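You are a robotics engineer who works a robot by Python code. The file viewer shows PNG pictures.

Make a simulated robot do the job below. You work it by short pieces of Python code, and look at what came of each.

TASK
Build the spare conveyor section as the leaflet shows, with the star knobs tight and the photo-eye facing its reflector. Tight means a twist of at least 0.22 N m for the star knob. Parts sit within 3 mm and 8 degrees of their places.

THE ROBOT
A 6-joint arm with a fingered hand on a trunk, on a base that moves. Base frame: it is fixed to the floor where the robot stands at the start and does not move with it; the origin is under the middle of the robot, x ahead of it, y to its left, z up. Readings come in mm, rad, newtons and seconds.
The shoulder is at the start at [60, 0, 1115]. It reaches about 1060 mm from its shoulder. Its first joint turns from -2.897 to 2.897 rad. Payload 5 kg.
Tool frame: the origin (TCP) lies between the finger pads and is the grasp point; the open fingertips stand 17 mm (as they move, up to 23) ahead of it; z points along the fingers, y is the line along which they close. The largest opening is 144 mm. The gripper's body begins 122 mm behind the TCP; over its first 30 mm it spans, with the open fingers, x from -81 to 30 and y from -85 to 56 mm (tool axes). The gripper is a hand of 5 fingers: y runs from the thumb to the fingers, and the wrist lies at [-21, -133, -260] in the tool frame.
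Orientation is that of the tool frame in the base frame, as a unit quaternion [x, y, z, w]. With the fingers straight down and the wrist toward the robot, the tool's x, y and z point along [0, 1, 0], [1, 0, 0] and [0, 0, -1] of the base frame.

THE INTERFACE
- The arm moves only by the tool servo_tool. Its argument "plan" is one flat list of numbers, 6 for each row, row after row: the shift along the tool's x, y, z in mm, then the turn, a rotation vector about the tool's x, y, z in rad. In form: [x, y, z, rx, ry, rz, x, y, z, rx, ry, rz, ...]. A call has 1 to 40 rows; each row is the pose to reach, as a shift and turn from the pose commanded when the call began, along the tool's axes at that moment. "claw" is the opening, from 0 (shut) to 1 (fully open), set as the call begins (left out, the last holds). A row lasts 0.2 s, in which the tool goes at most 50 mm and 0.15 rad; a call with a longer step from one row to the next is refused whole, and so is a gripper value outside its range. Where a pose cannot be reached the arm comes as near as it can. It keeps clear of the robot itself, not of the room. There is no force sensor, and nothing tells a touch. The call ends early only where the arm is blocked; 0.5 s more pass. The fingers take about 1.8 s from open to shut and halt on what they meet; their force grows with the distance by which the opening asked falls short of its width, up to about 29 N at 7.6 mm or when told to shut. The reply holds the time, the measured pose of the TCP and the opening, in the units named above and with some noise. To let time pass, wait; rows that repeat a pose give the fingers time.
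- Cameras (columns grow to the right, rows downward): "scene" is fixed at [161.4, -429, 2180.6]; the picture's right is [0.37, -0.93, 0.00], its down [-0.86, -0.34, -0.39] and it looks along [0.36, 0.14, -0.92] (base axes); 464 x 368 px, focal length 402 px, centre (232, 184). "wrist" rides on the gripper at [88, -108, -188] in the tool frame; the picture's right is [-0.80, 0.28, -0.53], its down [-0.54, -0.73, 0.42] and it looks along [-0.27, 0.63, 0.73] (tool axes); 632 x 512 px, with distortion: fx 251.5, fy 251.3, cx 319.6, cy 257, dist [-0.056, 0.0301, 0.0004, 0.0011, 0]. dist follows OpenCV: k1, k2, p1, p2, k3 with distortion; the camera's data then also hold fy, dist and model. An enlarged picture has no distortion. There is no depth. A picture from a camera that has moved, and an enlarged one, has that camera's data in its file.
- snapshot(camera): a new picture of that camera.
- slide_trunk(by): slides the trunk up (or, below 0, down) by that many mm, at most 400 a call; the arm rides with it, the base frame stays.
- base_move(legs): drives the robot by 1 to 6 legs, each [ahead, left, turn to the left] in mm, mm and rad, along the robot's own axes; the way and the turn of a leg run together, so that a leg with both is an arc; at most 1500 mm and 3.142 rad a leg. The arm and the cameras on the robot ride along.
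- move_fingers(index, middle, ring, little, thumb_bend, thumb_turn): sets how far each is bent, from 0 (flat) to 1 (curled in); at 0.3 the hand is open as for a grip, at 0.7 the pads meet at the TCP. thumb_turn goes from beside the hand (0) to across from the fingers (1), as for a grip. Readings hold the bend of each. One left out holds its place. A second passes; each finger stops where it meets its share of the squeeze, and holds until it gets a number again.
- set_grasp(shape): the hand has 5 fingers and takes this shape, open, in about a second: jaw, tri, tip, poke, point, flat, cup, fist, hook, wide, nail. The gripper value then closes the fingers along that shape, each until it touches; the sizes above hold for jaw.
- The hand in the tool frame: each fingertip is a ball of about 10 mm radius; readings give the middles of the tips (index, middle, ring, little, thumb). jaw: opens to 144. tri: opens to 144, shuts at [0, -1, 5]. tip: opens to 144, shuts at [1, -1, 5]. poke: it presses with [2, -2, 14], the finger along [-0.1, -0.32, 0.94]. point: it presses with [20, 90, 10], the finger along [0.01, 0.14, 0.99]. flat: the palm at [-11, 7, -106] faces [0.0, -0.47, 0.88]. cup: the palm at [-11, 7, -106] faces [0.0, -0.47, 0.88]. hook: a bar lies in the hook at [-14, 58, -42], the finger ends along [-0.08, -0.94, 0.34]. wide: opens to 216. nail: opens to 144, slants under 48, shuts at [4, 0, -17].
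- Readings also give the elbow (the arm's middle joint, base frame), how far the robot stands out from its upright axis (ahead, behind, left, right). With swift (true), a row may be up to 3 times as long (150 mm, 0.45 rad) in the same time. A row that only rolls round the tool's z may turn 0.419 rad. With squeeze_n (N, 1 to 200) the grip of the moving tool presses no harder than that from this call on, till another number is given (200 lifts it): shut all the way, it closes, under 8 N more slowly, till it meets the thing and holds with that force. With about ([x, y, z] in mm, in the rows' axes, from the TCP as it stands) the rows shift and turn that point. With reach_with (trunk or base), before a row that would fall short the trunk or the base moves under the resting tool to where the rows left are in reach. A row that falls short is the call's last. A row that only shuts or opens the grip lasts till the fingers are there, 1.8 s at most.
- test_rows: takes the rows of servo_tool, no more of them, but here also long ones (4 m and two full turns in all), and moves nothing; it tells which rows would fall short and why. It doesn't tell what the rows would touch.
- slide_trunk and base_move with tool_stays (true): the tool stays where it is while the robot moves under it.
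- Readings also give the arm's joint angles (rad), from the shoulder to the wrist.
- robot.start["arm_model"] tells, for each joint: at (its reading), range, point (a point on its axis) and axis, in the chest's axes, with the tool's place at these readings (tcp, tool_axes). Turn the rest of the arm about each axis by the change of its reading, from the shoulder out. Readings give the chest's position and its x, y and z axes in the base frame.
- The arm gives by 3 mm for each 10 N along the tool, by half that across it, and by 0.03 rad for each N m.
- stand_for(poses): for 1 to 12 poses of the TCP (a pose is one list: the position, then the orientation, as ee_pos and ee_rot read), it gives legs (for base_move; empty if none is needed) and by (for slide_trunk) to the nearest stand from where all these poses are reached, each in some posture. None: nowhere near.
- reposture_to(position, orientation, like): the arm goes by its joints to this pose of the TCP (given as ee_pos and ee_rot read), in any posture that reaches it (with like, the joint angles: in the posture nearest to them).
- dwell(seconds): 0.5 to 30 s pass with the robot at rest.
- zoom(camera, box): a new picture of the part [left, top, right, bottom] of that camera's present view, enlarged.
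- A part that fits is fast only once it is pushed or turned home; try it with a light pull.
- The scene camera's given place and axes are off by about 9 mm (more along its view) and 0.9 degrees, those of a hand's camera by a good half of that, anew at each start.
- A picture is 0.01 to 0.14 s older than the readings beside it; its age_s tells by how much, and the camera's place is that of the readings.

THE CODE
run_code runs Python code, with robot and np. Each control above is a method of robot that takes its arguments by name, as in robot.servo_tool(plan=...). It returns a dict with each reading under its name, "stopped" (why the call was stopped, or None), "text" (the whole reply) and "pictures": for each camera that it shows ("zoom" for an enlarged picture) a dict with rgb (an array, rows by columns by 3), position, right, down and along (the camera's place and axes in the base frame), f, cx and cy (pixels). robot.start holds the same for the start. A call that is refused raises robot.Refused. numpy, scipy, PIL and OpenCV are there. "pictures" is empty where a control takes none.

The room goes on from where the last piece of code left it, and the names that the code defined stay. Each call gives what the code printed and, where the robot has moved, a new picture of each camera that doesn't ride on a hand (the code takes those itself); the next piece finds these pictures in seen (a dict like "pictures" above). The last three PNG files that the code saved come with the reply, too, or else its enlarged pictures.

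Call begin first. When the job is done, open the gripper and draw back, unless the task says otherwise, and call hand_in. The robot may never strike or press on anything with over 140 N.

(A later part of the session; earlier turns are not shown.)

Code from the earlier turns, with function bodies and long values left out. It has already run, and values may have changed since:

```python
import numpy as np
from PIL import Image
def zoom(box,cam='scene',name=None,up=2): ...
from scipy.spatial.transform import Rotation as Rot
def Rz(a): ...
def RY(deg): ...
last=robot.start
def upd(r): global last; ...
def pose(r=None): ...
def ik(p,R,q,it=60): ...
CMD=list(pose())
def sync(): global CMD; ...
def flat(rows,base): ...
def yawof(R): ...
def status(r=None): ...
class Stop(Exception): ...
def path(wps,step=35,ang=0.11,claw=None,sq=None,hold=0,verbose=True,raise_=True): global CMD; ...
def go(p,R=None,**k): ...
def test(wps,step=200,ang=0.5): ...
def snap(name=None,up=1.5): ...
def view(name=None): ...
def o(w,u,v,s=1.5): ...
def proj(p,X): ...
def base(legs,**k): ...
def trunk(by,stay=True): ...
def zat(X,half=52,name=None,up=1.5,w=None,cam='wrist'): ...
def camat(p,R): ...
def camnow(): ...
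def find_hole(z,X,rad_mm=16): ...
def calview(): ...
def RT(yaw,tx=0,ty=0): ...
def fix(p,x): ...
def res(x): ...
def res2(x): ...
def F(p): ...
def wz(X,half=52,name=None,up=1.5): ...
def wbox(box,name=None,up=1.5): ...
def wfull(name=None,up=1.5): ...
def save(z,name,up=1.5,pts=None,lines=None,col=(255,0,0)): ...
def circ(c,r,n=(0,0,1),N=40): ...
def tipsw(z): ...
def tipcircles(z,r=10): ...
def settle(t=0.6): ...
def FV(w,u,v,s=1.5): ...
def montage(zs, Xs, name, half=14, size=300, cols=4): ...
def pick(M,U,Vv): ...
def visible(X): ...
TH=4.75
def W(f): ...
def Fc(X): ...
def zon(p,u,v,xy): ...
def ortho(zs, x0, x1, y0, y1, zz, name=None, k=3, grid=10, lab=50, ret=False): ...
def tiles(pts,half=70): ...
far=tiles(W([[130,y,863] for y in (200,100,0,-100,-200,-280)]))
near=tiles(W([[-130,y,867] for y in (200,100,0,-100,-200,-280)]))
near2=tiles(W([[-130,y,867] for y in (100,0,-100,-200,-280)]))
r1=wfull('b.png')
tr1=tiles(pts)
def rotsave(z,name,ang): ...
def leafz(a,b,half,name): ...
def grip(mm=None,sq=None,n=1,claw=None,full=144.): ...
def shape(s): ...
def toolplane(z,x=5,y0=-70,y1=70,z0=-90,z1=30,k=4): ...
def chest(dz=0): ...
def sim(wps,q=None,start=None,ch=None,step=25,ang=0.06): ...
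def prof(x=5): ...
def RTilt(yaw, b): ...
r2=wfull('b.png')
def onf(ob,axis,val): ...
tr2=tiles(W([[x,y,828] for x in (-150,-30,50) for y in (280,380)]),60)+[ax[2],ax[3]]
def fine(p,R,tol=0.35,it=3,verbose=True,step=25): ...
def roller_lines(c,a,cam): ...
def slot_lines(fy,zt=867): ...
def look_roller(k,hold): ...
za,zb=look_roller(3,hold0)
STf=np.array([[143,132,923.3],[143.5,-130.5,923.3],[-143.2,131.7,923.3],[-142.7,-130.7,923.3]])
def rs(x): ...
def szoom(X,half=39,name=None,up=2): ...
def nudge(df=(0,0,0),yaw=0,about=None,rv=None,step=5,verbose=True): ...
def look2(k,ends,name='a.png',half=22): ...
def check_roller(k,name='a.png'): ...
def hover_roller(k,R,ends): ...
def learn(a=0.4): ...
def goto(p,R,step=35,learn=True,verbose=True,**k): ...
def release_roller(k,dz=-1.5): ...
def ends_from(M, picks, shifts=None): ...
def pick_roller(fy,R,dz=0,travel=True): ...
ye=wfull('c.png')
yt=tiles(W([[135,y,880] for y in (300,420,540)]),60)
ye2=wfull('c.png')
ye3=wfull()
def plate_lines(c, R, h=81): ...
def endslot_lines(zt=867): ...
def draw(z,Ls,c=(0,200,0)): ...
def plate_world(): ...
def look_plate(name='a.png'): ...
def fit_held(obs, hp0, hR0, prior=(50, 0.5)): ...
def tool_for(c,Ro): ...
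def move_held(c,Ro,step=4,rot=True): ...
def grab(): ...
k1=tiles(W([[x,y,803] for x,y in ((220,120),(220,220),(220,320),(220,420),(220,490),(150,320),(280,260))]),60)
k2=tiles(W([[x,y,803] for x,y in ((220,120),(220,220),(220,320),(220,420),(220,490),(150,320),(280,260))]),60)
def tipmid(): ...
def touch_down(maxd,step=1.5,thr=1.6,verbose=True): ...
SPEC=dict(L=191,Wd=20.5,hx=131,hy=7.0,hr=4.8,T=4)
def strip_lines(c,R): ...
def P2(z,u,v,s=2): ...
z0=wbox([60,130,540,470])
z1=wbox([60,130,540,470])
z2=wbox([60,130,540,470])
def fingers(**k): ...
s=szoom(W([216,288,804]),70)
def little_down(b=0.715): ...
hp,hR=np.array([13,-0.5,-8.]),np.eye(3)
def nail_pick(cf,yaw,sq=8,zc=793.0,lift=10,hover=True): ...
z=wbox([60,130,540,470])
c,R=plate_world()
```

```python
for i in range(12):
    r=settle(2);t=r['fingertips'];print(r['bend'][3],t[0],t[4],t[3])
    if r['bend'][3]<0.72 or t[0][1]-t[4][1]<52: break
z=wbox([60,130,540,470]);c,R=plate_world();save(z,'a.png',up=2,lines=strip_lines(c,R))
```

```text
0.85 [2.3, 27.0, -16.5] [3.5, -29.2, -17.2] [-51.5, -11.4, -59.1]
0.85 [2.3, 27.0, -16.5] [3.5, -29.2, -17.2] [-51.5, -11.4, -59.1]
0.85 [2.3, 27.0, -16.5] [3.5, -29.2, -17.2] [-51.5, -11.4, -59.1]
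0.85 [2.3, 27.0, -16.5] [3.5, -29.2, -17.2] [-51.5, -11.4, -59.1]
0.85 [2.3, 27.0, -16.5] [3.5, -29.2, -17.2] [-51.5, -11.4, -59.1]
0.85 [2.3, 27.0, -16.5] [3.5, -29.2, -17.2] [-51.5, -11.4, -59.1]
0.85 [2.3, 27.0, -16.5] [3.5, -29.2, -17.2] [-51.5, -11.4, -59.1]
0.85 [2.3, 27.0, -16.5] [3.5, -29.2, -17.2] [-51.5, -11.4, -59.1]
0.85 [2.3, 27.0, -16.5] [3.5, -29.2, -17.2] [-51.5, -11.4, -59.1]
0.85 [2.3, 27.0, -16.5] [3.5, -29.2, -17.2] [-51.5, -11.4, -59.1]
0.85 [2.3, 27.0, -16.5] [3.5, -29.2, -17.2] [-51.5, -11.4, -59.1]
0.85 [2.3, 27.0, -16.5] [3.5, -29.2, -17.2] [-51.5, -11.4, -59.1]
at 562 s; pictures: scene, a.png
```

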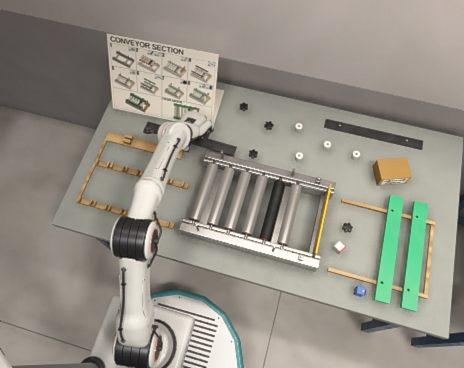

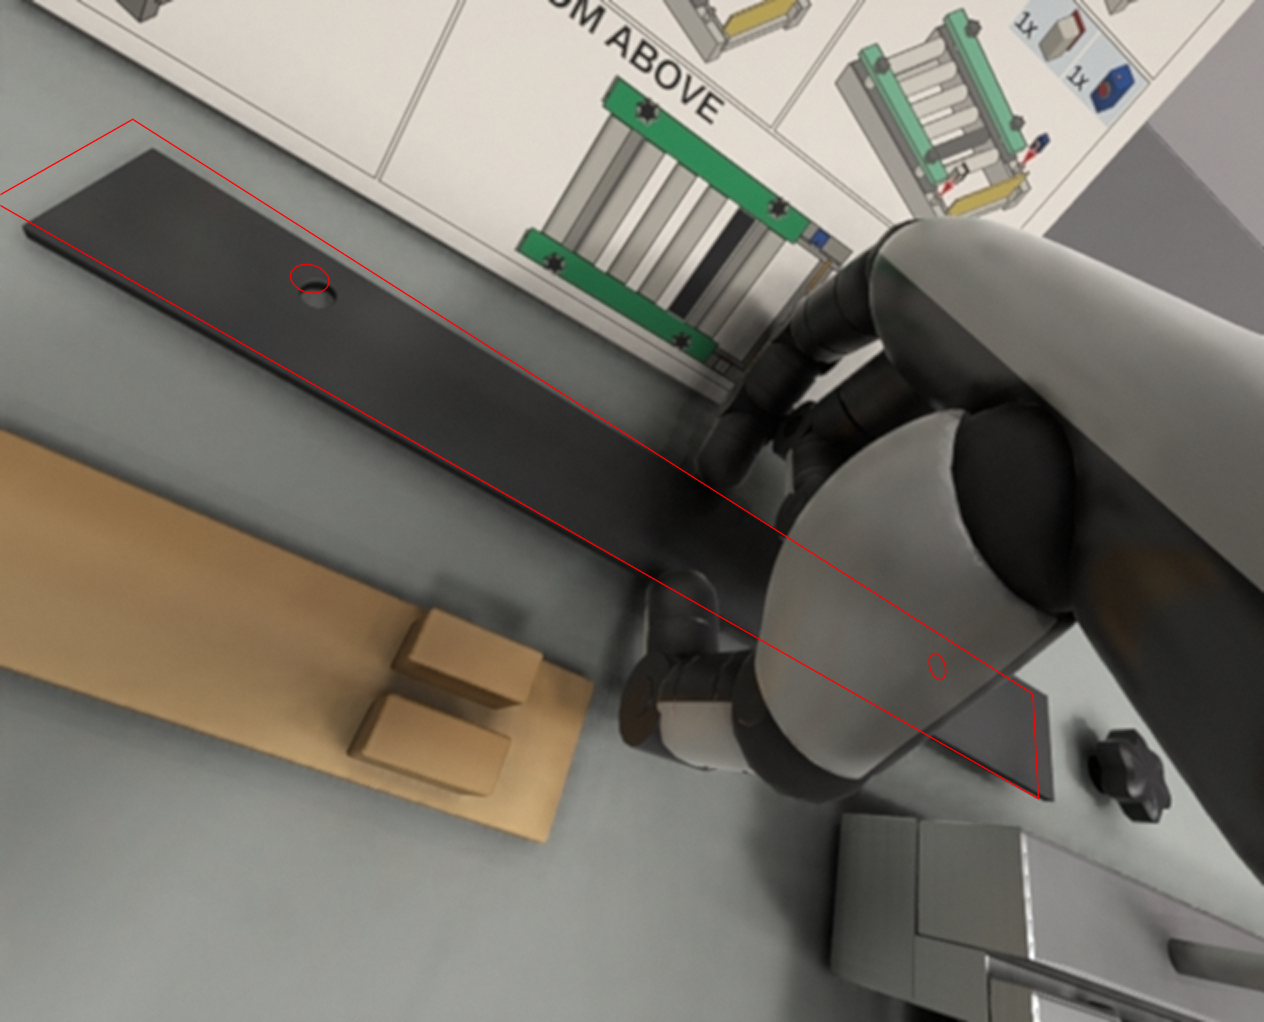

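```python
for i in range(14):
    r=upd(robot.move_fingers(little=0.715,ring=0.83));t=r['fingertips'];print(r['bend'][2:4],t[0],t[4],t[2],t[3])
    if r['bend'][3]<0.725 or t[0][1]-t[4][1]<52: break
z=wbox([60,130,540,470]);c,R=plate_world();save(z,'a.png',up=2,lines=strip_lines(c,R))
```

```text
[1.0, 0.84] [2.3, 27.0, -16.5] [3.5, -29.2, -17.2] [-36.2, -7.2, -89.8] [-50.8, -11.6, -55.4]
[0.98, 0.83] [2.3, 27.0, -16.5] [3.5, -29.2, -17.2] [-36.0, -6.5, -84.4] [-50.9, -10.1, -51.9]
[0.95, 0.81] [2.3, 27.0, -16.5] [3.5, -29.2, -17.2] [-37.0, -7.2, -79.3] [-51.3, -9.7, -47.8]
[0.94, 0.8] [2.3, 27.0, -16.5] [3.5, -29.2, -17.2] [-35.5, -9.7, -75.9] [-51.2, -7.3, -45.7]
[0.93, 0.79] [2.3, 27.0, -16.5] [3.5, -29.2, -17.2] [-35.6, -12.9, -73.6] [-53.7, -7.3, -41.3]
[0.92, 0.78] [2.3, 27.0, -16.5] [3.5, -29.2, -17.2] [-36.1, -14.3, -69.9] [-52.9, -6.6, -38.4]
[0.91, 0.78] [2.3, 27.0, -16.5] [3.5, -29.2, -17.2] [-35.8, -15.0, -67.0] [-53.3, -5.8, -35.5]
[0.9, 0.77] [2.3, 27.0, -16.5] [3.5, -29.2, -17.2] [-34.9, -15.8, -65.0] [-52.3, -3.8, -33.2]
[0.89, 0.76] [2.3, 27.0, -16.5] [3.5, -29.2, -17.2] [-35.4, -17.5, -62.0] [-52.0, -2.3, -32.6]
[0.88, 0.76] [2.3, 27.0, -16.5] [3.5, -29.2, -17.2] [-35.0, -19.1, -59.0] [-52.6, -0.9, -30.0]
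[0.88, 0.75] [2.3, 27.0, -16.5] [3.5, -29.2, -17.2] [-35.2, -20.7, -55.1] [-53.6, 0.1, -27.9]
[0.87, 0.74] [2.3, 27.0, -16.5] [3.5, -29.2, -17.2] [-35.5, -19.4, -51.8] [-52.7, 2.3, -25.3]
[0.86, 0.73] [2.3, 27.0, -16.5] [3.5, -29.2, -17.2] [-35.8, -19.9, -50.7] [-54.7, 4.7, -23.9]
[0.85, 0.73] [2.3, 27.0, -16.5] [3.5, -29.2, -17.2] [-35.0, -19.5, -47.8] [-57.3, 5.5, -22.1]
at 574 s; pictures: scene, a.png
```

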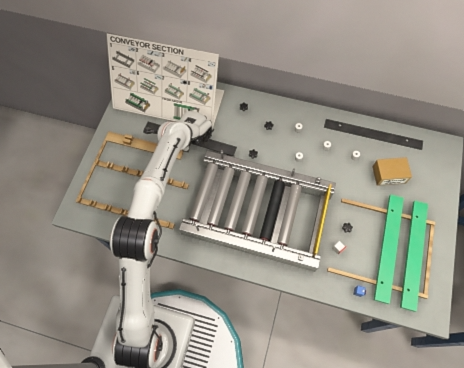

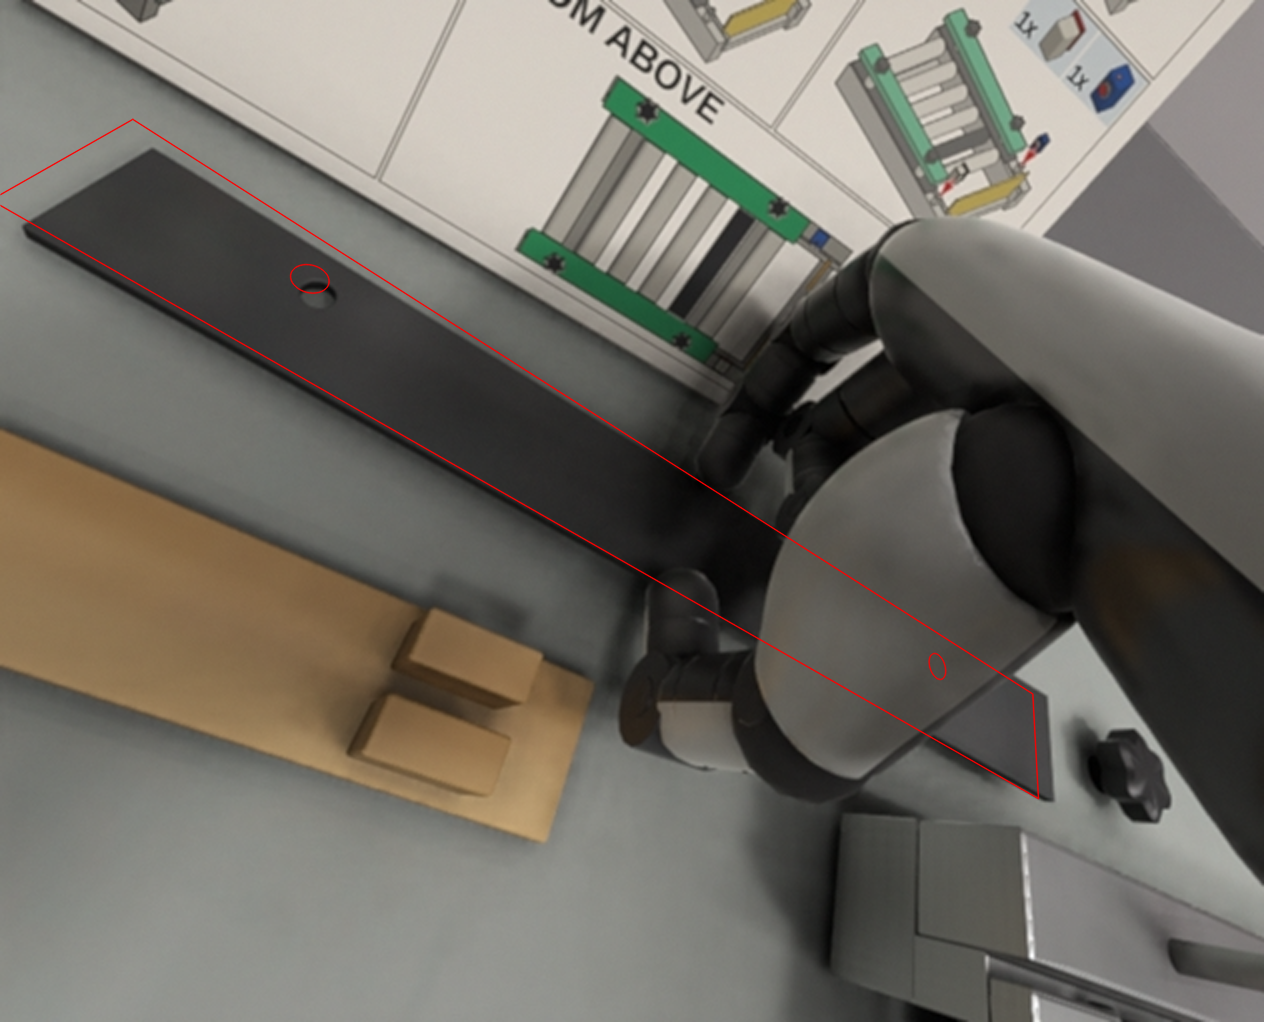

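```python
for i in range(4):
    r=upd(robot.move_fingers(little=0.715,ring=0.83));t=r['fingertips'];print(r['bend'][2:4],t[0],t[4],t[2],t[3])
go(CMD[0]+[0,0,22],step=3.5);settle(1.5);print(last['fingertips'])
z=wbox([60,130,540,470]);c,R=plate_world();save(z,'a.png',up=2,lines=strip_lines(c,R))
```

```text
[0.85, 0.72] [2.3, 27.0, -16.5] [3.5, -29.2, -17.2] [-34.6, -21.3, -46.4] [-58.6, 8.2, -19.9]
[0.84, 0.71] [3.3, 27.5, -15.4] [2.8, -28.6, -17.5] [-35.0, -21.1, -42.8] [-59.9, 11.6, -18.1]
[0.84, 0.71] [2.7, 27.4, -13.8] [3.4, -26.6, -18.3] [-34.6, -20.9, -41.2] [-58.4, 10.0, -19.2]
[0.84, 0.71] [2.7, 27.4, -13.8] [3.4, -26.6, -18.3] [-34.6, -20.9, -41.2] [-58.4, 10.0, -19.2]
t 579.6 p [813.8  20.7 828. ] yaw 1.8 err [-0.55 -0.41 -0.3 ] [0.   0.   0.13] w 40.4 q [-0.13  0.6   1.4  -0.4   0.59  0.23] chest z 957.7 
[[2.7, 27.4, -13.8], [-12.7, -2.7, -83.6], [-34.6, -20.9, -41.2], [-58.4, 10.0, -19.2], [3.4, -26.6, -18.3]]
at 581 s; pictures: scene, a.png
```

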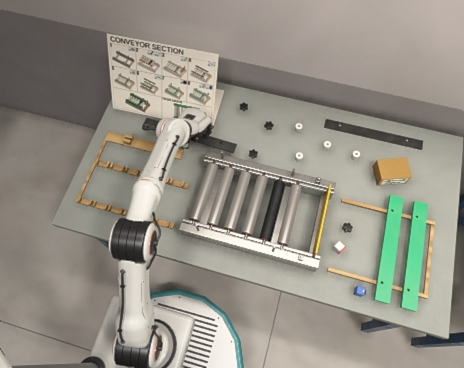

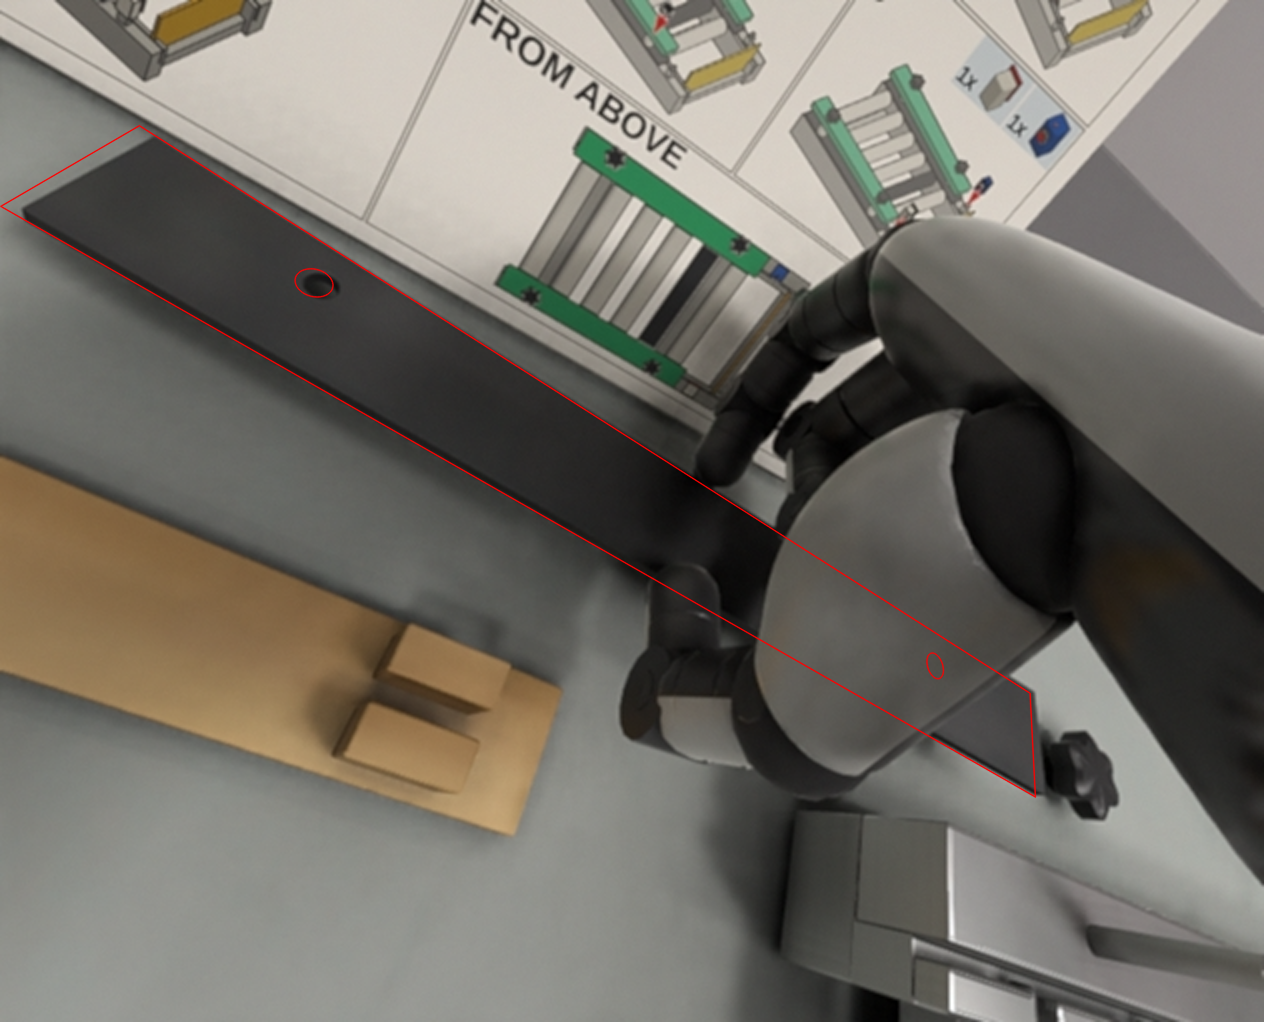

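```python
hp,hR=fit_held([((191,20.5,0),P2(z,153,135)),((191,-20.5,0),P2(z,23,209)),((131,7,0),P2(z,321,283)),((-191,20.5,0),P2(z,1036,691)),((-191,-20.5,0),P2(z,1046,795))],hp,hR,prior=(3,0.5))
Rf=RY(TH)
path([(np.r_[CMD[0][:2],945],CMD[1])],step=10)
goto(*tool_for(W([136.2,0.7,945]),Rf),step=12,ang=0.03)
print(last['fingertips'])
def stud_lines(i):
    X=W(STf[i]); return [circ(X,2.9),circ(X-[0,0,1.2],4)]
def look_strip(sl,name='a.png',half=16,cornerhalf=None):
    # sl: stud index under the +x hole, and under the -x hole
    c,R=plate_world();S=SPEC
    H=[c+R@[s*S['hx'],S['hy'],0] for s in (1,-1)]
    C=[c+R@[a*S['L'],b*S['Wd'],0] for a,b in ((1,1),(1,-1),(-1,1),(-1,-1))]
    zs=[wz(H[0],45),szoom(H[0]),wz(H[1],45),szoom(H[1]),wz(C[0],45),wz(C[1],45),wz((C[2]+C[3])/2,45)]; zs.append(zs[-1])
    print('holes',Fc(H[0]),Fc(H[1]),'studs',STf[sl[0]],STf[sl[1]])
    zs=[draw(draw(q,stud_lines(sl[0])+stud_lines(sl[1])),strip_lines(c,R),(255,0,0)) for q in zs]
    return montage(zs,[H[0],H[0],H[1],H[1]]+C,name,half=half,size=400)
M=look_strip((0,1))
```

```text
res [ 0.32  0.08 -0.49 -0.1   0.06  0.12  0.19  0.07 -0.12 -0.01]
held [12.87  1.99 -7.19] [ 2.32 -1.34  0.53]
t 584.0 p [814.5  22.8 944.9] yaw 1.8 err [ 0.15  1.69 -0.1 ] [0.   0.   0.13] w 40.3 q [-0.13  0.53  1.23 -0.41  0.88  0.06] chest z 957.7 
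at [135.99 -10.08 937.  ] err [ 1.36  1.94 -0.44] rot [-0.13  0.16 -0.09] w 40.3 q [ 0.4   0.36  1.51  0.21  0.78 -0.83]
[[3.3, 27.9, -15.5], [-12.7, -2.7, -83.6], [-34.6, -20.9, -41.2], [-58.4, 10.0, -19.2], [3.4, -26.6, -18.3]]
holes [144.81 133.64 944.21] [ 144.4  -128.36  944.8 ] studs [143.  132.  923.3] [ 143.5 -130.5  923.3]
at 591 s; pictures: scene, a.png
```

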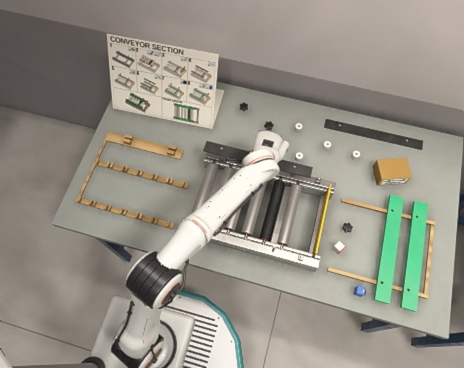

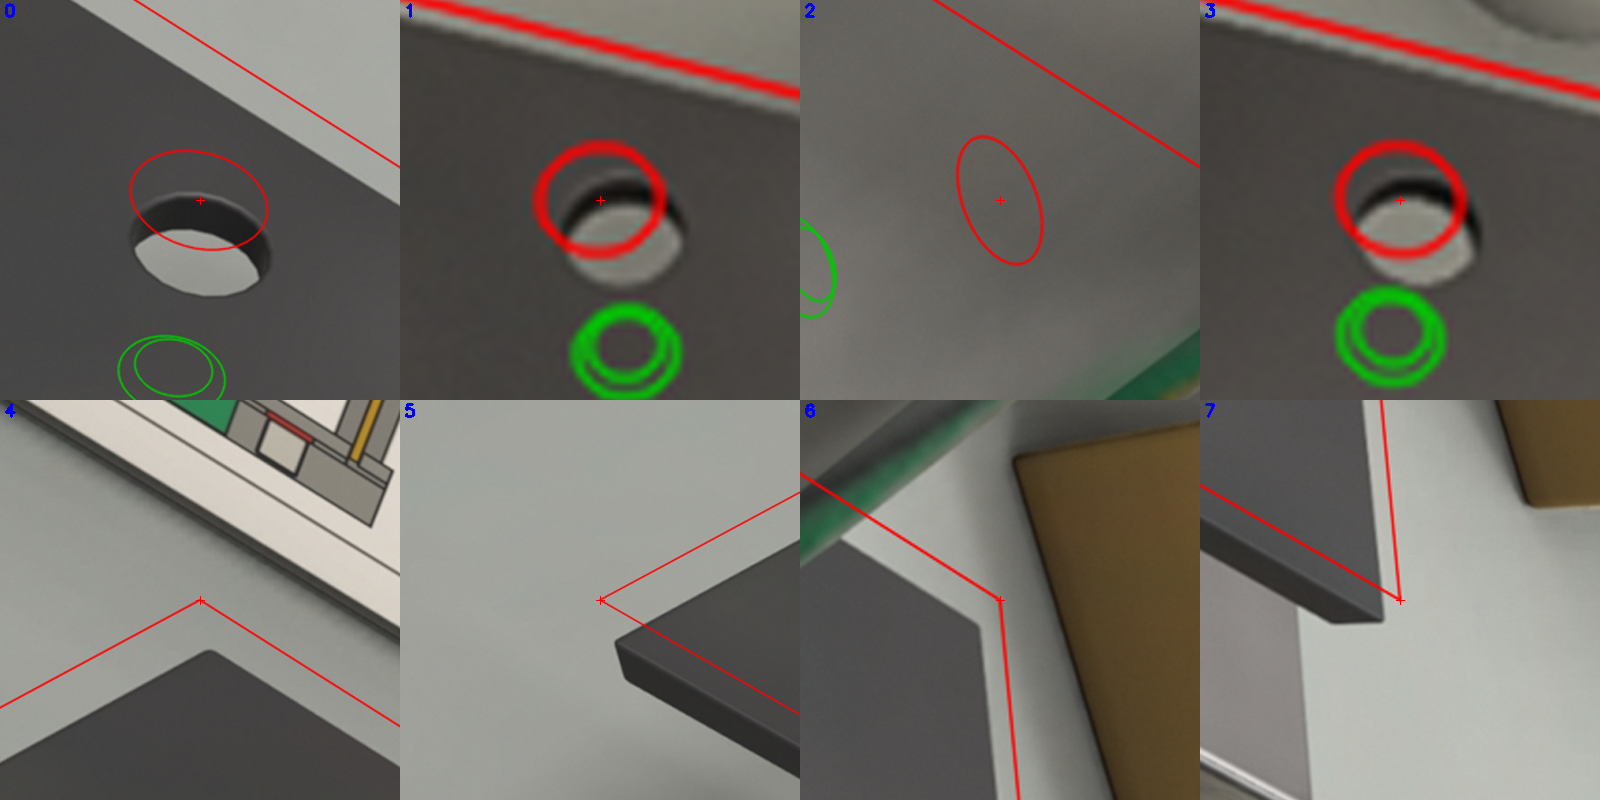

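```python
pics=[q for q in ([za,zb,z0,z1,z2,z,r1,r2,ye,ye2,ye3]+far+near+near2+tr1+tr2+yt+k1+k2+[m[0] for m in M[0]]) if 'tool' in q and q['rgb'].shape[1]>600]
cps=[];crs=[]
for q in pics:
    p,R=q['tool']; cps.append(R.T@(q['position']-p)); crs.append(R.T@np.c_[q['right'],q['down'],q['along']])
cps=np.array(cps);print(cps.mean(0),cps.std(0),cps[-1],cps[5])
CPm=np.median(cps,0);CRm=Rot.from_matrix(np.array(crs)).mean().as_matrix()
print(np.degrees((Rot.from_matrix(np.array(crs))*Rot.from_matrix(CRm.T)).as_rotvec()).std(0))
def cam2tool(q):
    Mx=np.c_[q['right'],q['down'],q['along']]; U,_,Vt=np.linalg.svd(Mx); R=U@Vt@CRm.T; return q['position']-R@CPm,R
print(cam2tool(z)[0]-z['tool'][0],cam2tool(M[0][0][0])[0]-pose()[0])
```

```text
[  91.22 -104.27 -188.46] [0.49 1.01 1.35] [  90.9  -105.45 -187.13] [  91.99 -104.34 -189.47]
[0.09 0.06 0.12]
[0.2  0.57 0.58] [-0.85 -0.62 -1.83]
at 591 s; pictures: none, as the robot has not moved
```

```python
TOOLC=None
def _tag(z):
    global TOOLC
    z['tool']=cam2tool(z); TOOLC=z['tool']; z['tips']=np.array(last['fingertips']); return z
def wz(X,half=52,name=None,up=1.5):
    z=_tag(F(zat(X,half,None,w=F(camnow()))))
    if name: save(z,name,up)
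    return z
def wbox(box,name=None,up=1.5):
    z=_tag(F(zoom(box,cam='wrist')))
    if name: save(z,name,up)
    return z
def look_strip(sl,name='a.png',half=16):
    c,R=plate_world();S=SPEC
    Hm=[np.array([s*S['hx'],S['hy'],0]) for s in (1,-1)]; Cm=[np.array([a*S['L'],b*S['Wd'],0]) for a,b in ((1,1),(1,-1),(-1,1),(-1,-1))]
    zs=[wz(c+R@Hm[0],45),szoom(c+R@Hm[0]),wz(c+R@Hm[1],45),szoom(c+R@Hm[1]),wz(c+R@Cm[0],45),wz(c+R@Cm[1],45),wz(c+R@(Cm[2]+Cm[3])/2,45)]; zs.append(zs[-1])
    print('tool spread',np.ptp([zs[i]['tool'][0] for i in (0,2,4,5,6)],axis=0))
    zs[1]['tool']=zs[3]['tool']=zs[0]['tool']
    out=[];Xs=[]
    for q,m in zip(zs,[Hm[0],Hm[0],Hm[1],Hm[1]]+Cm):
        p,Rt=q['tool'];c,R=p+Rt@hp,Rt@hR
        out.append(draw(draw(q,stud_lines(sl[0])+stud_lines(sl[1])),strip_lines(c,R),(255,0,0)));Xs.append(c+R@m)
    print('holes',Fc(Xs[0]),Fc(Xs[2]),'studs',STf[sl[0]],STf[sl[1]])
    return montage(out,Xs,name,half=half,size=400)
def fit_strip(M,picks):
    global hp,hR
    S=SPEC;mod=[(S['hx'],S['hy'],0)]*2+[(-S['hx'],S['hy'],0)]*2+[(a*S['L'],b*S['Wd'],0) for a,b in ((1,1),(1,-1),(-1,1),(-1,-1))]
    obs=[]
    for uv in picks:
        i=int(uv[1]//400)*4+int(uv[0]//400); obs.append((mod[i],pick(M,*uv)))
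    hp,hR=fit_held(obs,hp,hR,prior=(4,0.3))
    p,Rt=M[0][0][0]['tool'];c,R=p+Rt@hp,Rt@hR
    H=[Fc(c+R@mod[0]),Fc(c+R@mod[2])];print('holes',H,'roll',np.degrees(np.arcsin(R[2,1])));return H
for m in M[0]:
    q=m[0]; q['tool']=cam2tool(M[0][0][0]) if q['rgb'].shape[1]<600 else cam2tool(q)
H=fit_strip(M,[(201,244),(623,231),(1420,230),(209,649),(614,642),(980,627),(1383,618)])
```

```text
res [ 0.5  -0.12 -0.32  0.37 -0.29  0.07  0.08 -0.14 -0.03  0.07 -0.05 -0.25  0.11  0.13]
held [11.5   1.7  -6.36] [ 2.9  -1.27  0.3 ]
holes [array([143.4 , 131.75, 941.68]), array([ 143.56, -130.25,  941.82])] roll -0.7160206329028757
at 591 s; pictures: none, as the robot has not moved
```

```python
nudge([-0.3,-0.1,-12],0.1,step=3)
M=look_strip((0,1))
```

```text
moved [ -0.55  -0.56 -11.5 ] [ 0.09  0.08 -0.16] at [135.45 -10.63 925.5 ] lag [0.57 0.7  0.23] w 40.3
tool spread [0. 0. 0.]
holes [142.64 131.51 931.94] [ 143.17 -130.49  931.9 ] studs [143.  132.  923.3] [ 143.5 -130.5  923.3]
at 592 s; pictures: scene, a.png
```

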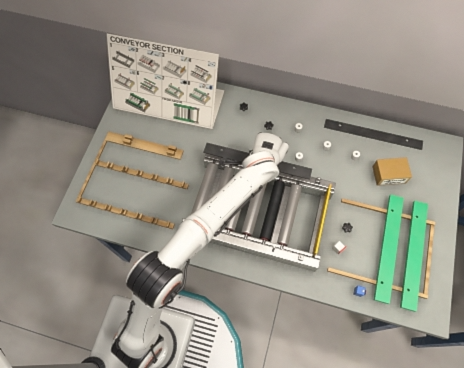

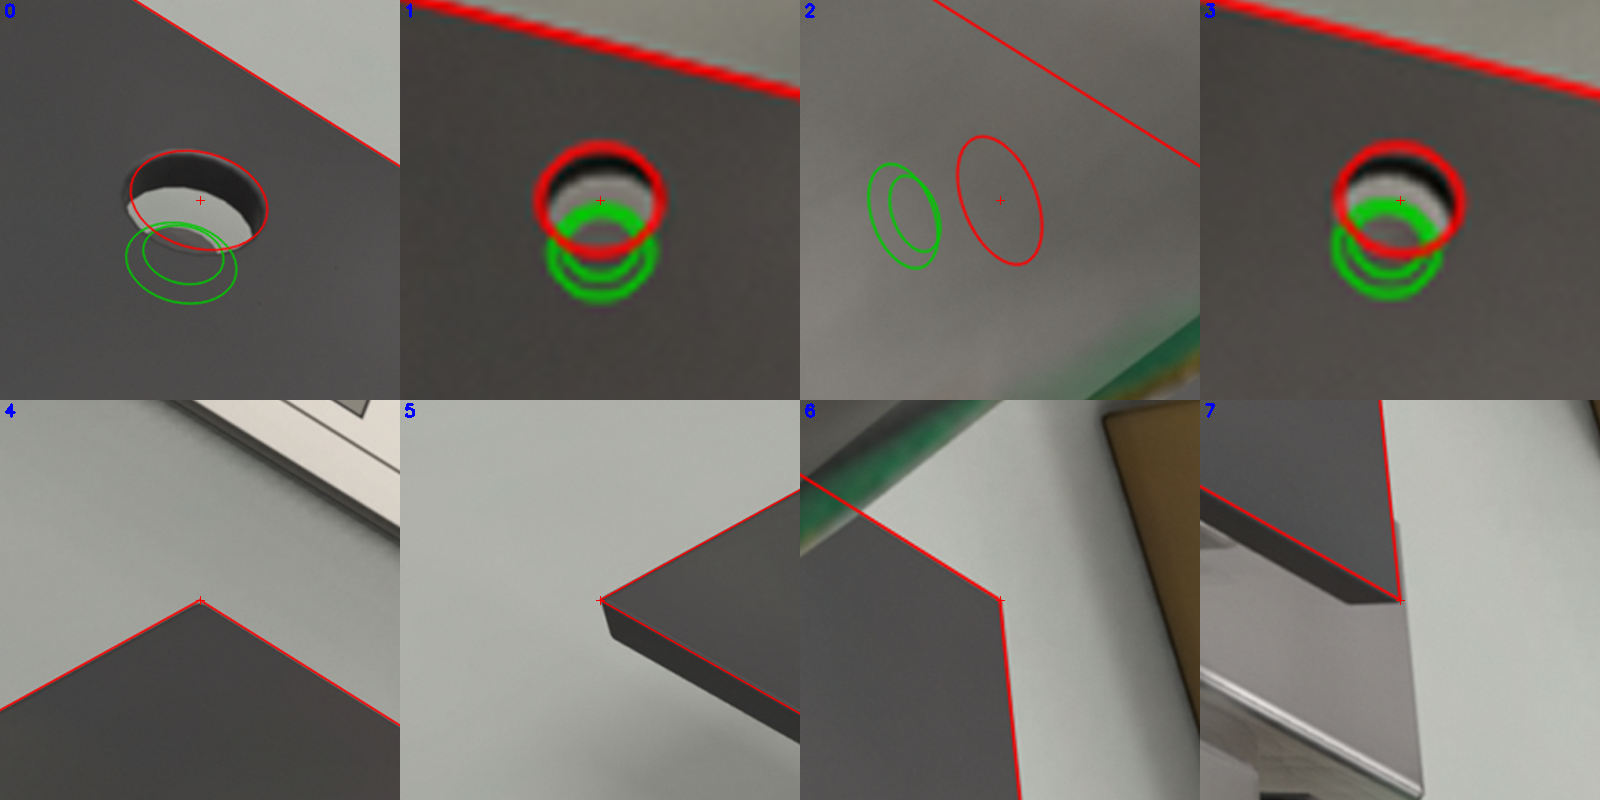

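```python
nudge([0.1,0,-5.5],0,step=1.5)
M=look_strip((0,1),'b.png')
nudge([0,0,-3.5],0,step=1.5)
M=look_strip((0,1),'a.png');print(last['fingertips'])
```

```text
moved [-1.33 -1.5  -5.7 ] [-0.09 -0.08  0.07] at [134.12 -12.13 919.8 ] lag [-0.86 -0.79  0.03] w 40.3
tool spread [0. 0. 0.]
holes [143.92 130.84 924.76] [ 143.81 -131.16  924.63] studs [143.  132.  923.3] [ 143.5 -130.5  923.3]
moved [ 0.77 -0.37 -2.7 ] [0.08 0.08 0.09] at [134.89 -12.49 917.1 ] lag [-0.09 -1.16  0.83] w 40.3
tool spread [0. 0. 0.]
holes [142.4  129.12 922.88] [ 142.93 -132.88  922.78] studs [143.  132.  923.3] [ 143.5 -130.5  923.3]
[[3.3, 27.9, -15.5], [-12.7, -2.7, -83.6], [-34.6, -20.9, -41.2], [-58.4, 10.0, -19.2], [3.4, -26.6, -18.3]]
at 595 s; pictures: scene, b.png, a.png
```

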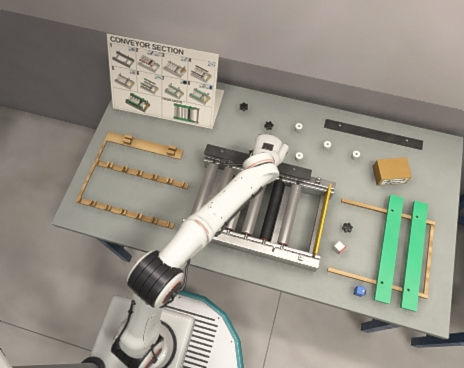

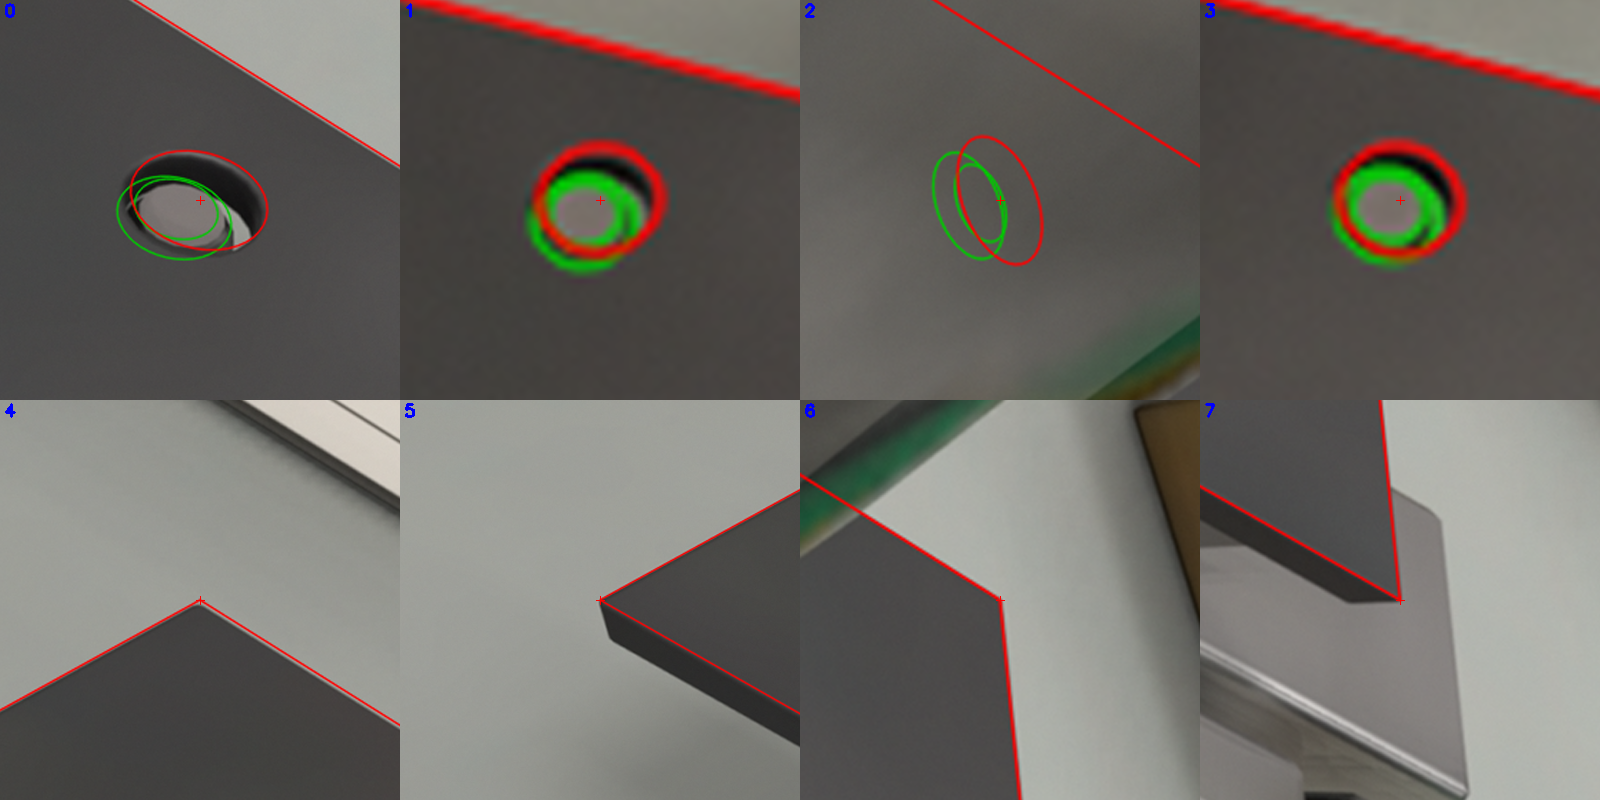

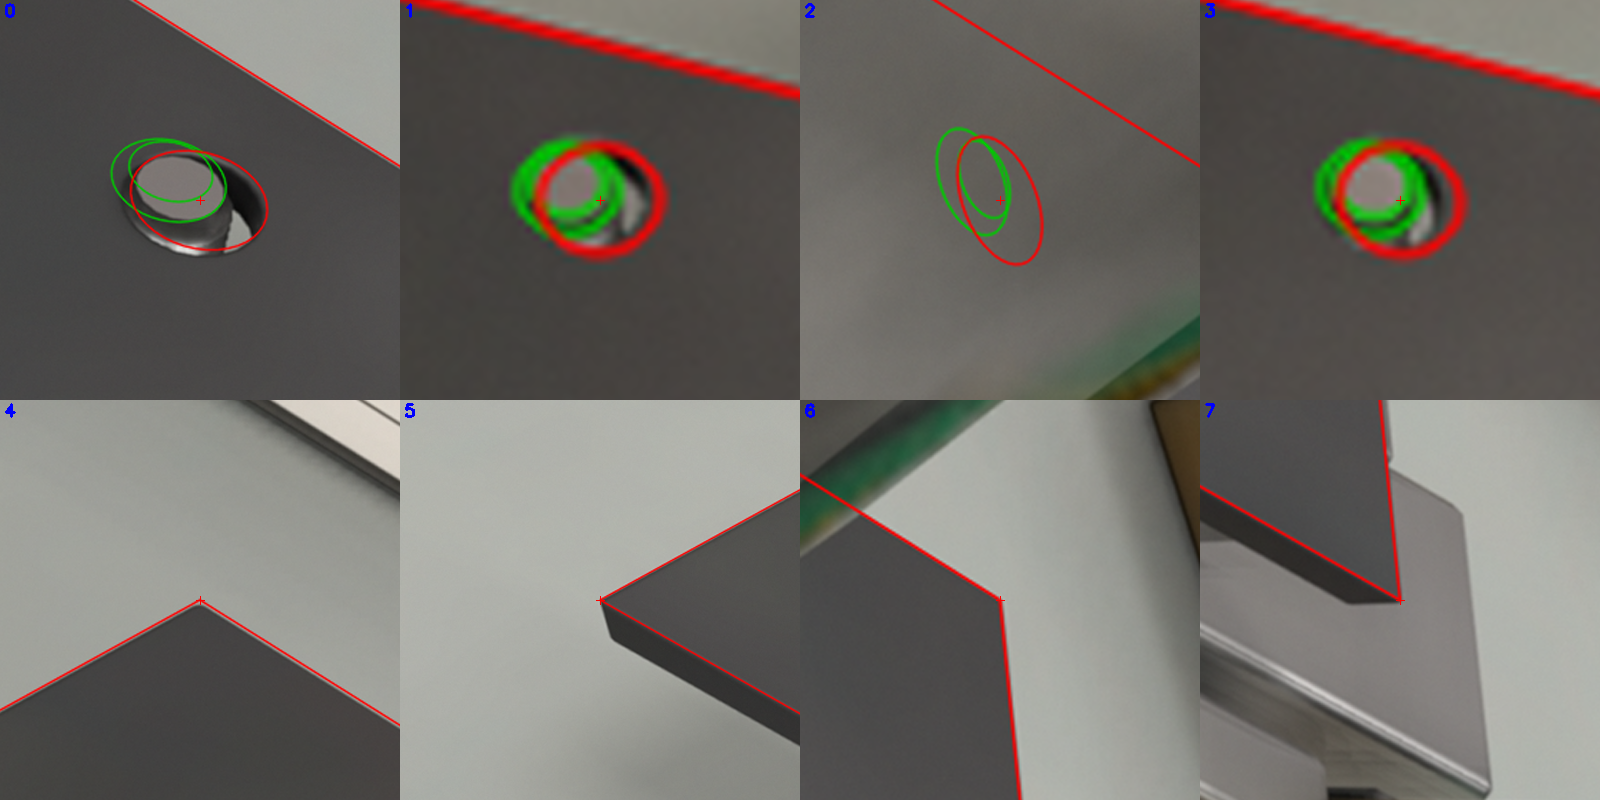

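```python
nudge([0,0.8,-15],0,step=2.5);print(last['fingertips'])
nudge([0,0,-15],0,step=2.5)
M=look_strip((0,1),'b.png')
nudge([0,0,-15],0,step=2.5)
M=look_strip((0,1),'a.png');print(last['fingertips'])
```

```text
moved [ -0.78   1.47 -16.2 ] [0. 0. 0.] at [134.11 -11.02 900.9 ] lag [-0.87 -0.49 -0.37] w 40.3
[[3.3, 27.9, -15.5], [-12.7, -2.7, -83.6], [-34.6, -20.9, -41.2], [-58.4, 10.0, -19.2], [3.4, -26.6, -18.3]]
moved [  0.58  -0.25 -14.8 ] [-0.17  0.    0.32] at [134.69 -11.27 886.1 ] lag [-0.29 -0.73 -0.17] w 31.3
tool spread [0. 0. 0.]
holes [140.89 132.4  891.25] [ 143.41 -129.58  891.54] studs [143.  132.  923.3] [ 143.5 -130.5  923.3]
moved [ -0.61   1.15 -14.4 ] [-0.   -0.    0.16] at [134.08 -10.12 871.7 ] lag [-0.89  0.42  0.43] w 31.3
tool spread [0. 0. 0.]
holes [141.33 133.28 877.67] [ 143.46 -128.71  876.84] studs [143.  132.  923.3] [ 143.5 -130.5  923.3]
[[4.2, 23.5, -16.7], [-12.7, -2.7, -83.6], [-35.1, -20.3, -39.0], [-58.4, 10.0, -19.2], [4.2, -21.3, -20.0]]
at 602 s; pictures: scene, b.png, a.png
```

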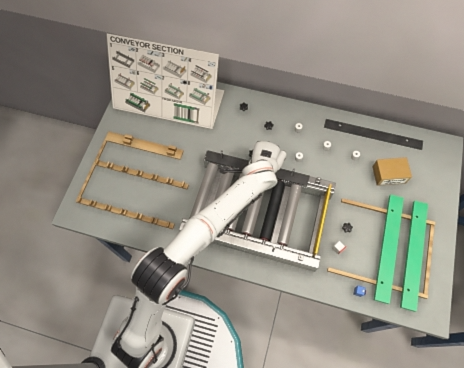

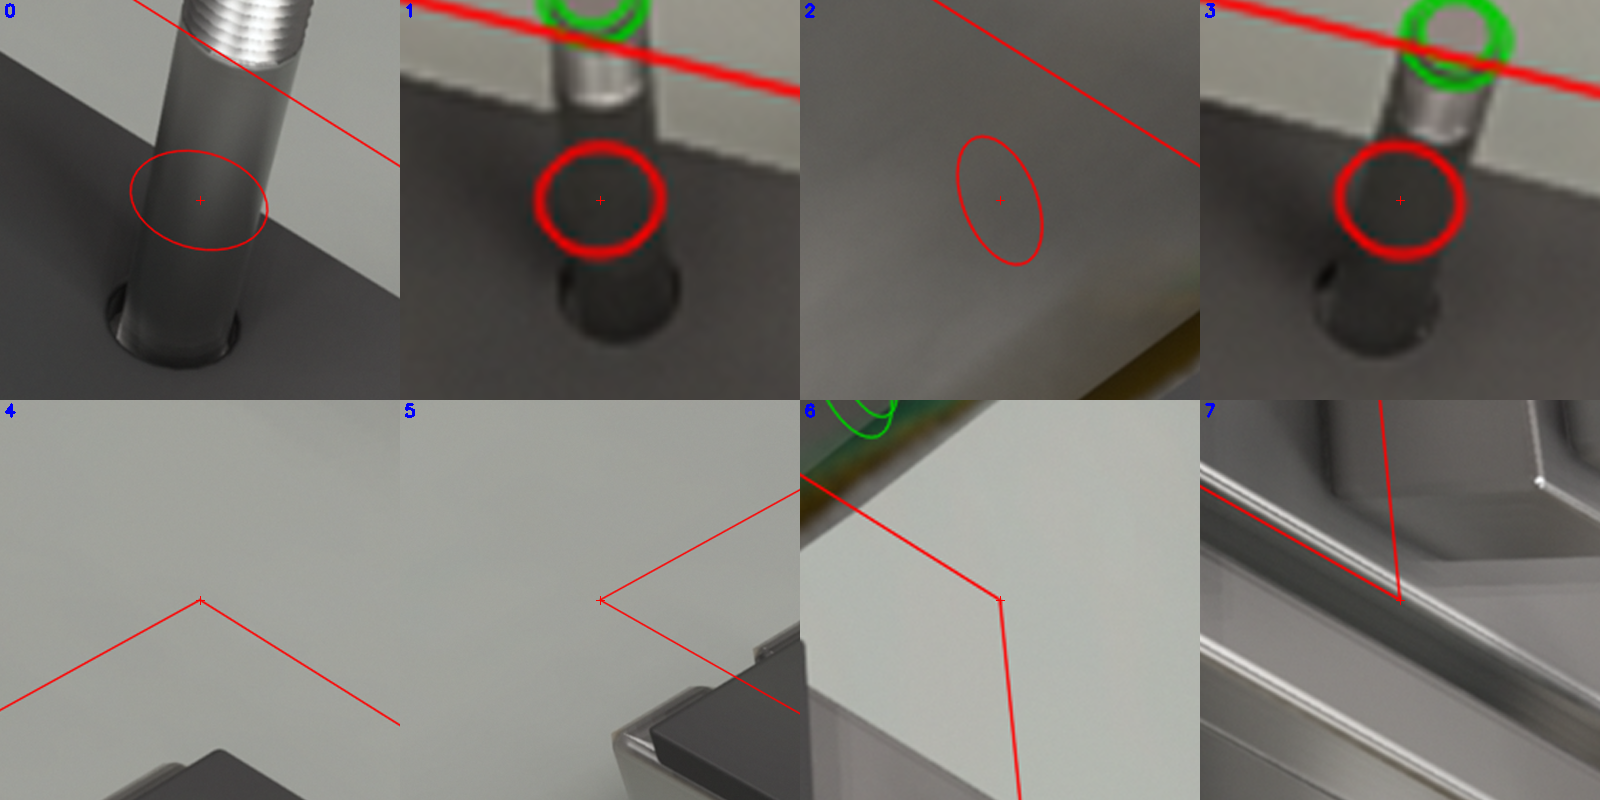

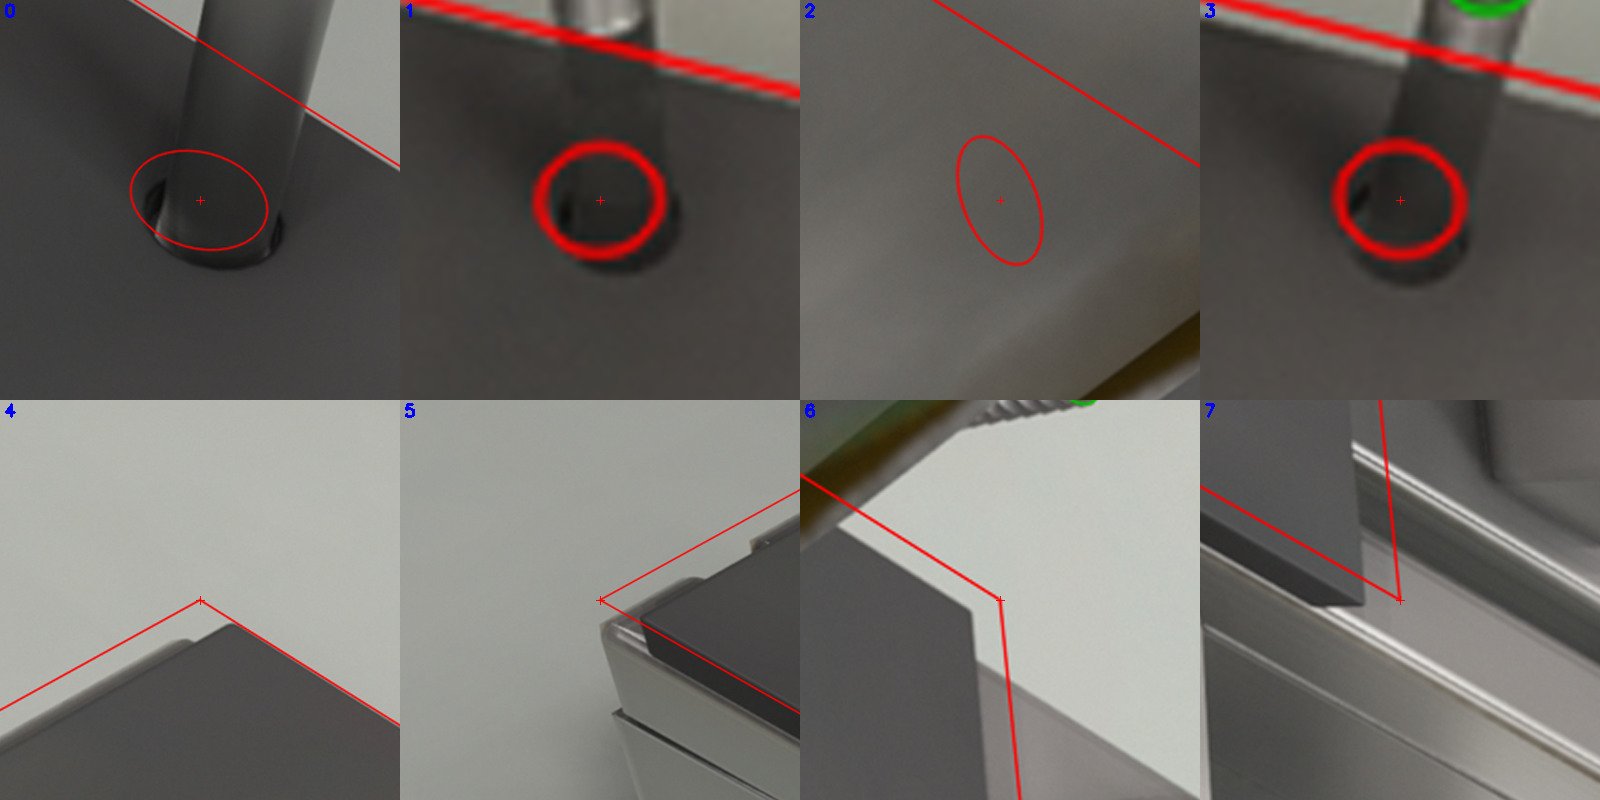

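```python
go(CMD[0]+[0,0,20],step=6,verbose=False);grip(47,n=2)
goto(W([100,-20,980]),RY(TH))
s=szoom(W([430,-370,803]),70)
ortho([s],330,500,-620,-150,804,'a.png',k=3)
e=wfull('b.png')
def chest_at(fx,fy,z,dth=0):
    return W([fx,fy,z]),Rz(np.radians(TH+dth+1.1))
for bx,by,cz in ((-500,-150,957),(-500,-200,957),(-480,-200,957),(-480,-150,920),(-480,-250,957),(-480,-100,957)):
    ch=chest_at(bx,by,cz); st=[W([300,-300,950]),RY(TH)]
    q,ok=ik(ch[1].T@(st[0]-ch[0]),ch[1].T@st[1],[0.1,0.5,1.3,0,0.8,-0.3],200)
    wps=[(W([430,-370,850]),RY(TH)),(W([430,-370,793]),RY(TH)),(W([400,-370,950]),RY(TH)),(W([80,-150,990]),RY(TH)),(W([80,-100,990]),RY(TH-90)),(W([-40,-50,990]),RY(TH-180)),(W([-136,10,950]),RY(TH-180)),(W([-136,10,870]),RY(TH-180))]
    out=[]
    for n in (1,2,3,5,6,8):
        ok,Qs,mx=sim(wps[:n],q,st,ch); out.append((ok,round(float(mx),2),np.round(Qs[-1],1).tolist()))
    print(bx,by,cz,out)
```

```text
grip w 44.4 tips [[2.0, 33.7, -16.1], [-13.4, -5.0, -67.2], [-34.6, -10.7, -77.9], [-51.7, -11.9, -87.8], [2.5, -34.4, -17.9]] bend [0.67, 0.93, 0.95, 0.96, 0.48, 1.0]
at [ 98.82 -19.03 980.4 ] err [-1.18  0.97  0.4 ] rot [ 0.08 -0.08  0.19] w 45.0 q [ 0.42  0.27  1.51  0.1   0.92 -0.82]
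-500 -150 957 [(False, 0.2, [0.3, 1.1, 0.5, -0.1, 1.1, -0.7]), (False, 0.2, [0.3, 1.1, 0.5, -0.1, 1.1, -0.7]), (False, 0.2, [0.3, 1.1, 0.5, -0.1, 1.1, -0.7]), (False, 0.2, [0.3, 1.1, 0.5, -0.1, 1.1, -0.7]), (False, 0.2, [0.3, 1.1, 0.5, -0.1, 1.1, -0.7]), (False, 0.2, [0.3, 1.1, 0.5, -0.1, 1.1, -0.7])]
-500 -200 957 [(False, 0.21, [0.3, 1.1, 0.5, -0.1, 1.1, -0.6]), (False, 0.21, [0.3, 1.1, 0.5, -0.1, 1.1, -0.6]), (False, 0.21, [0.3, 1.1, 0.5, -0.1, 1.1, -0.6]), (False, 0.21, [0.3, 1.1, 0.5, -0.1, 1.1, -0.6]), (False, 0.21, [0.3, 1.1, 0.5, -0.1, 1.1, -0.6]), (False, 0.21, [0.3, 1.1, 0.5, -0.1, 1.1, -0.6])]
-480 -200 957 [(True, 0.18, [0.3, 1.1, 0.5, -0.1, 1.1, -0.6]), (True, 0.18, [0.3, 1.1, 0.7, -0.0, 0.9, -0.6]), (True, 0.18, [0.3, 0.9, 0.6, -0.1, 1.2, -0.7]), (True, 0.23, [-0.4, 0.2, 1.5, -1.3, 2.1, 1.4]), (True, 0.23, [-0.3, 0.3, 1.5, -0.9, 2.7, 2.4]), (True, 0.23, [-0.5, 0.2, 1.9, -0.4, 2.0, 2.9])]
-480 -150 920 [(False, 0.25, [0.3, 1.1, 0.4, -0.1, 1.2, -0.7]), (False, 0.25, [0.3, 1.1, 0.4, -0.1, 1.2, -0.7]), (False, 0.25, [0.3, 1.1, 0.4, -0.1, 1.2, -0.7]), (False, 0.25, [0.3, 1.1, 0.4, -0.1, 1.2, -0.7]), (False, 0.25, [0.3, 1.1, 0.4, -0.1, 1.2, -0.7]), (False, 0.25, [0.3, 1.1, 0.4, -0.1, 1.2, -0.7])]
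-480 -250 957 [(True, 0.14, [0.2, 1.0, 0.7, -0.1, 1.0, -0.5]), (True, 0.14, [0.2, 1.0, 0.8, -0.0, 0.8, -0.5]), (True, 0.14, [0.2, 0.8, 0.7, -0.2, 1.1, -0.6]), (True, 0.18, [-0.5, 0.3, 1.4, -1.3, 2.2, 1.4]), (False, 0.18, [-0.5, 0.4, 1.3, -1.5, 2.8, 1.5]), (False, 0.18, [-0.5, 0.4, 1.3, -1.5, 2.8, 1.5])]
-480 -100 957 [(False, 0.19, [0.4, 1.0, 0.5, -0.0, 1.1, -0.8]), (False, 0.19, [0.4, 1.0, 0.5, -0.0, 1.1, -0.8]), (False, 0.19, [0.4, 1.0, 0.5, -0.0, 1.1, -0.8]), (False, 0.19, [0.4, 1.0, 0.5, -0.0, 1.1, -0.8]), (False, 0.19, [0.4, 1.0, 0.5, -0.0, 1.1, -0.8]), (False, 0.19, [0.4, 1.0, 0.5, -0.0, 1.1, -0.8])]
at 606 s; pictures: scene, a.png, b.png
```

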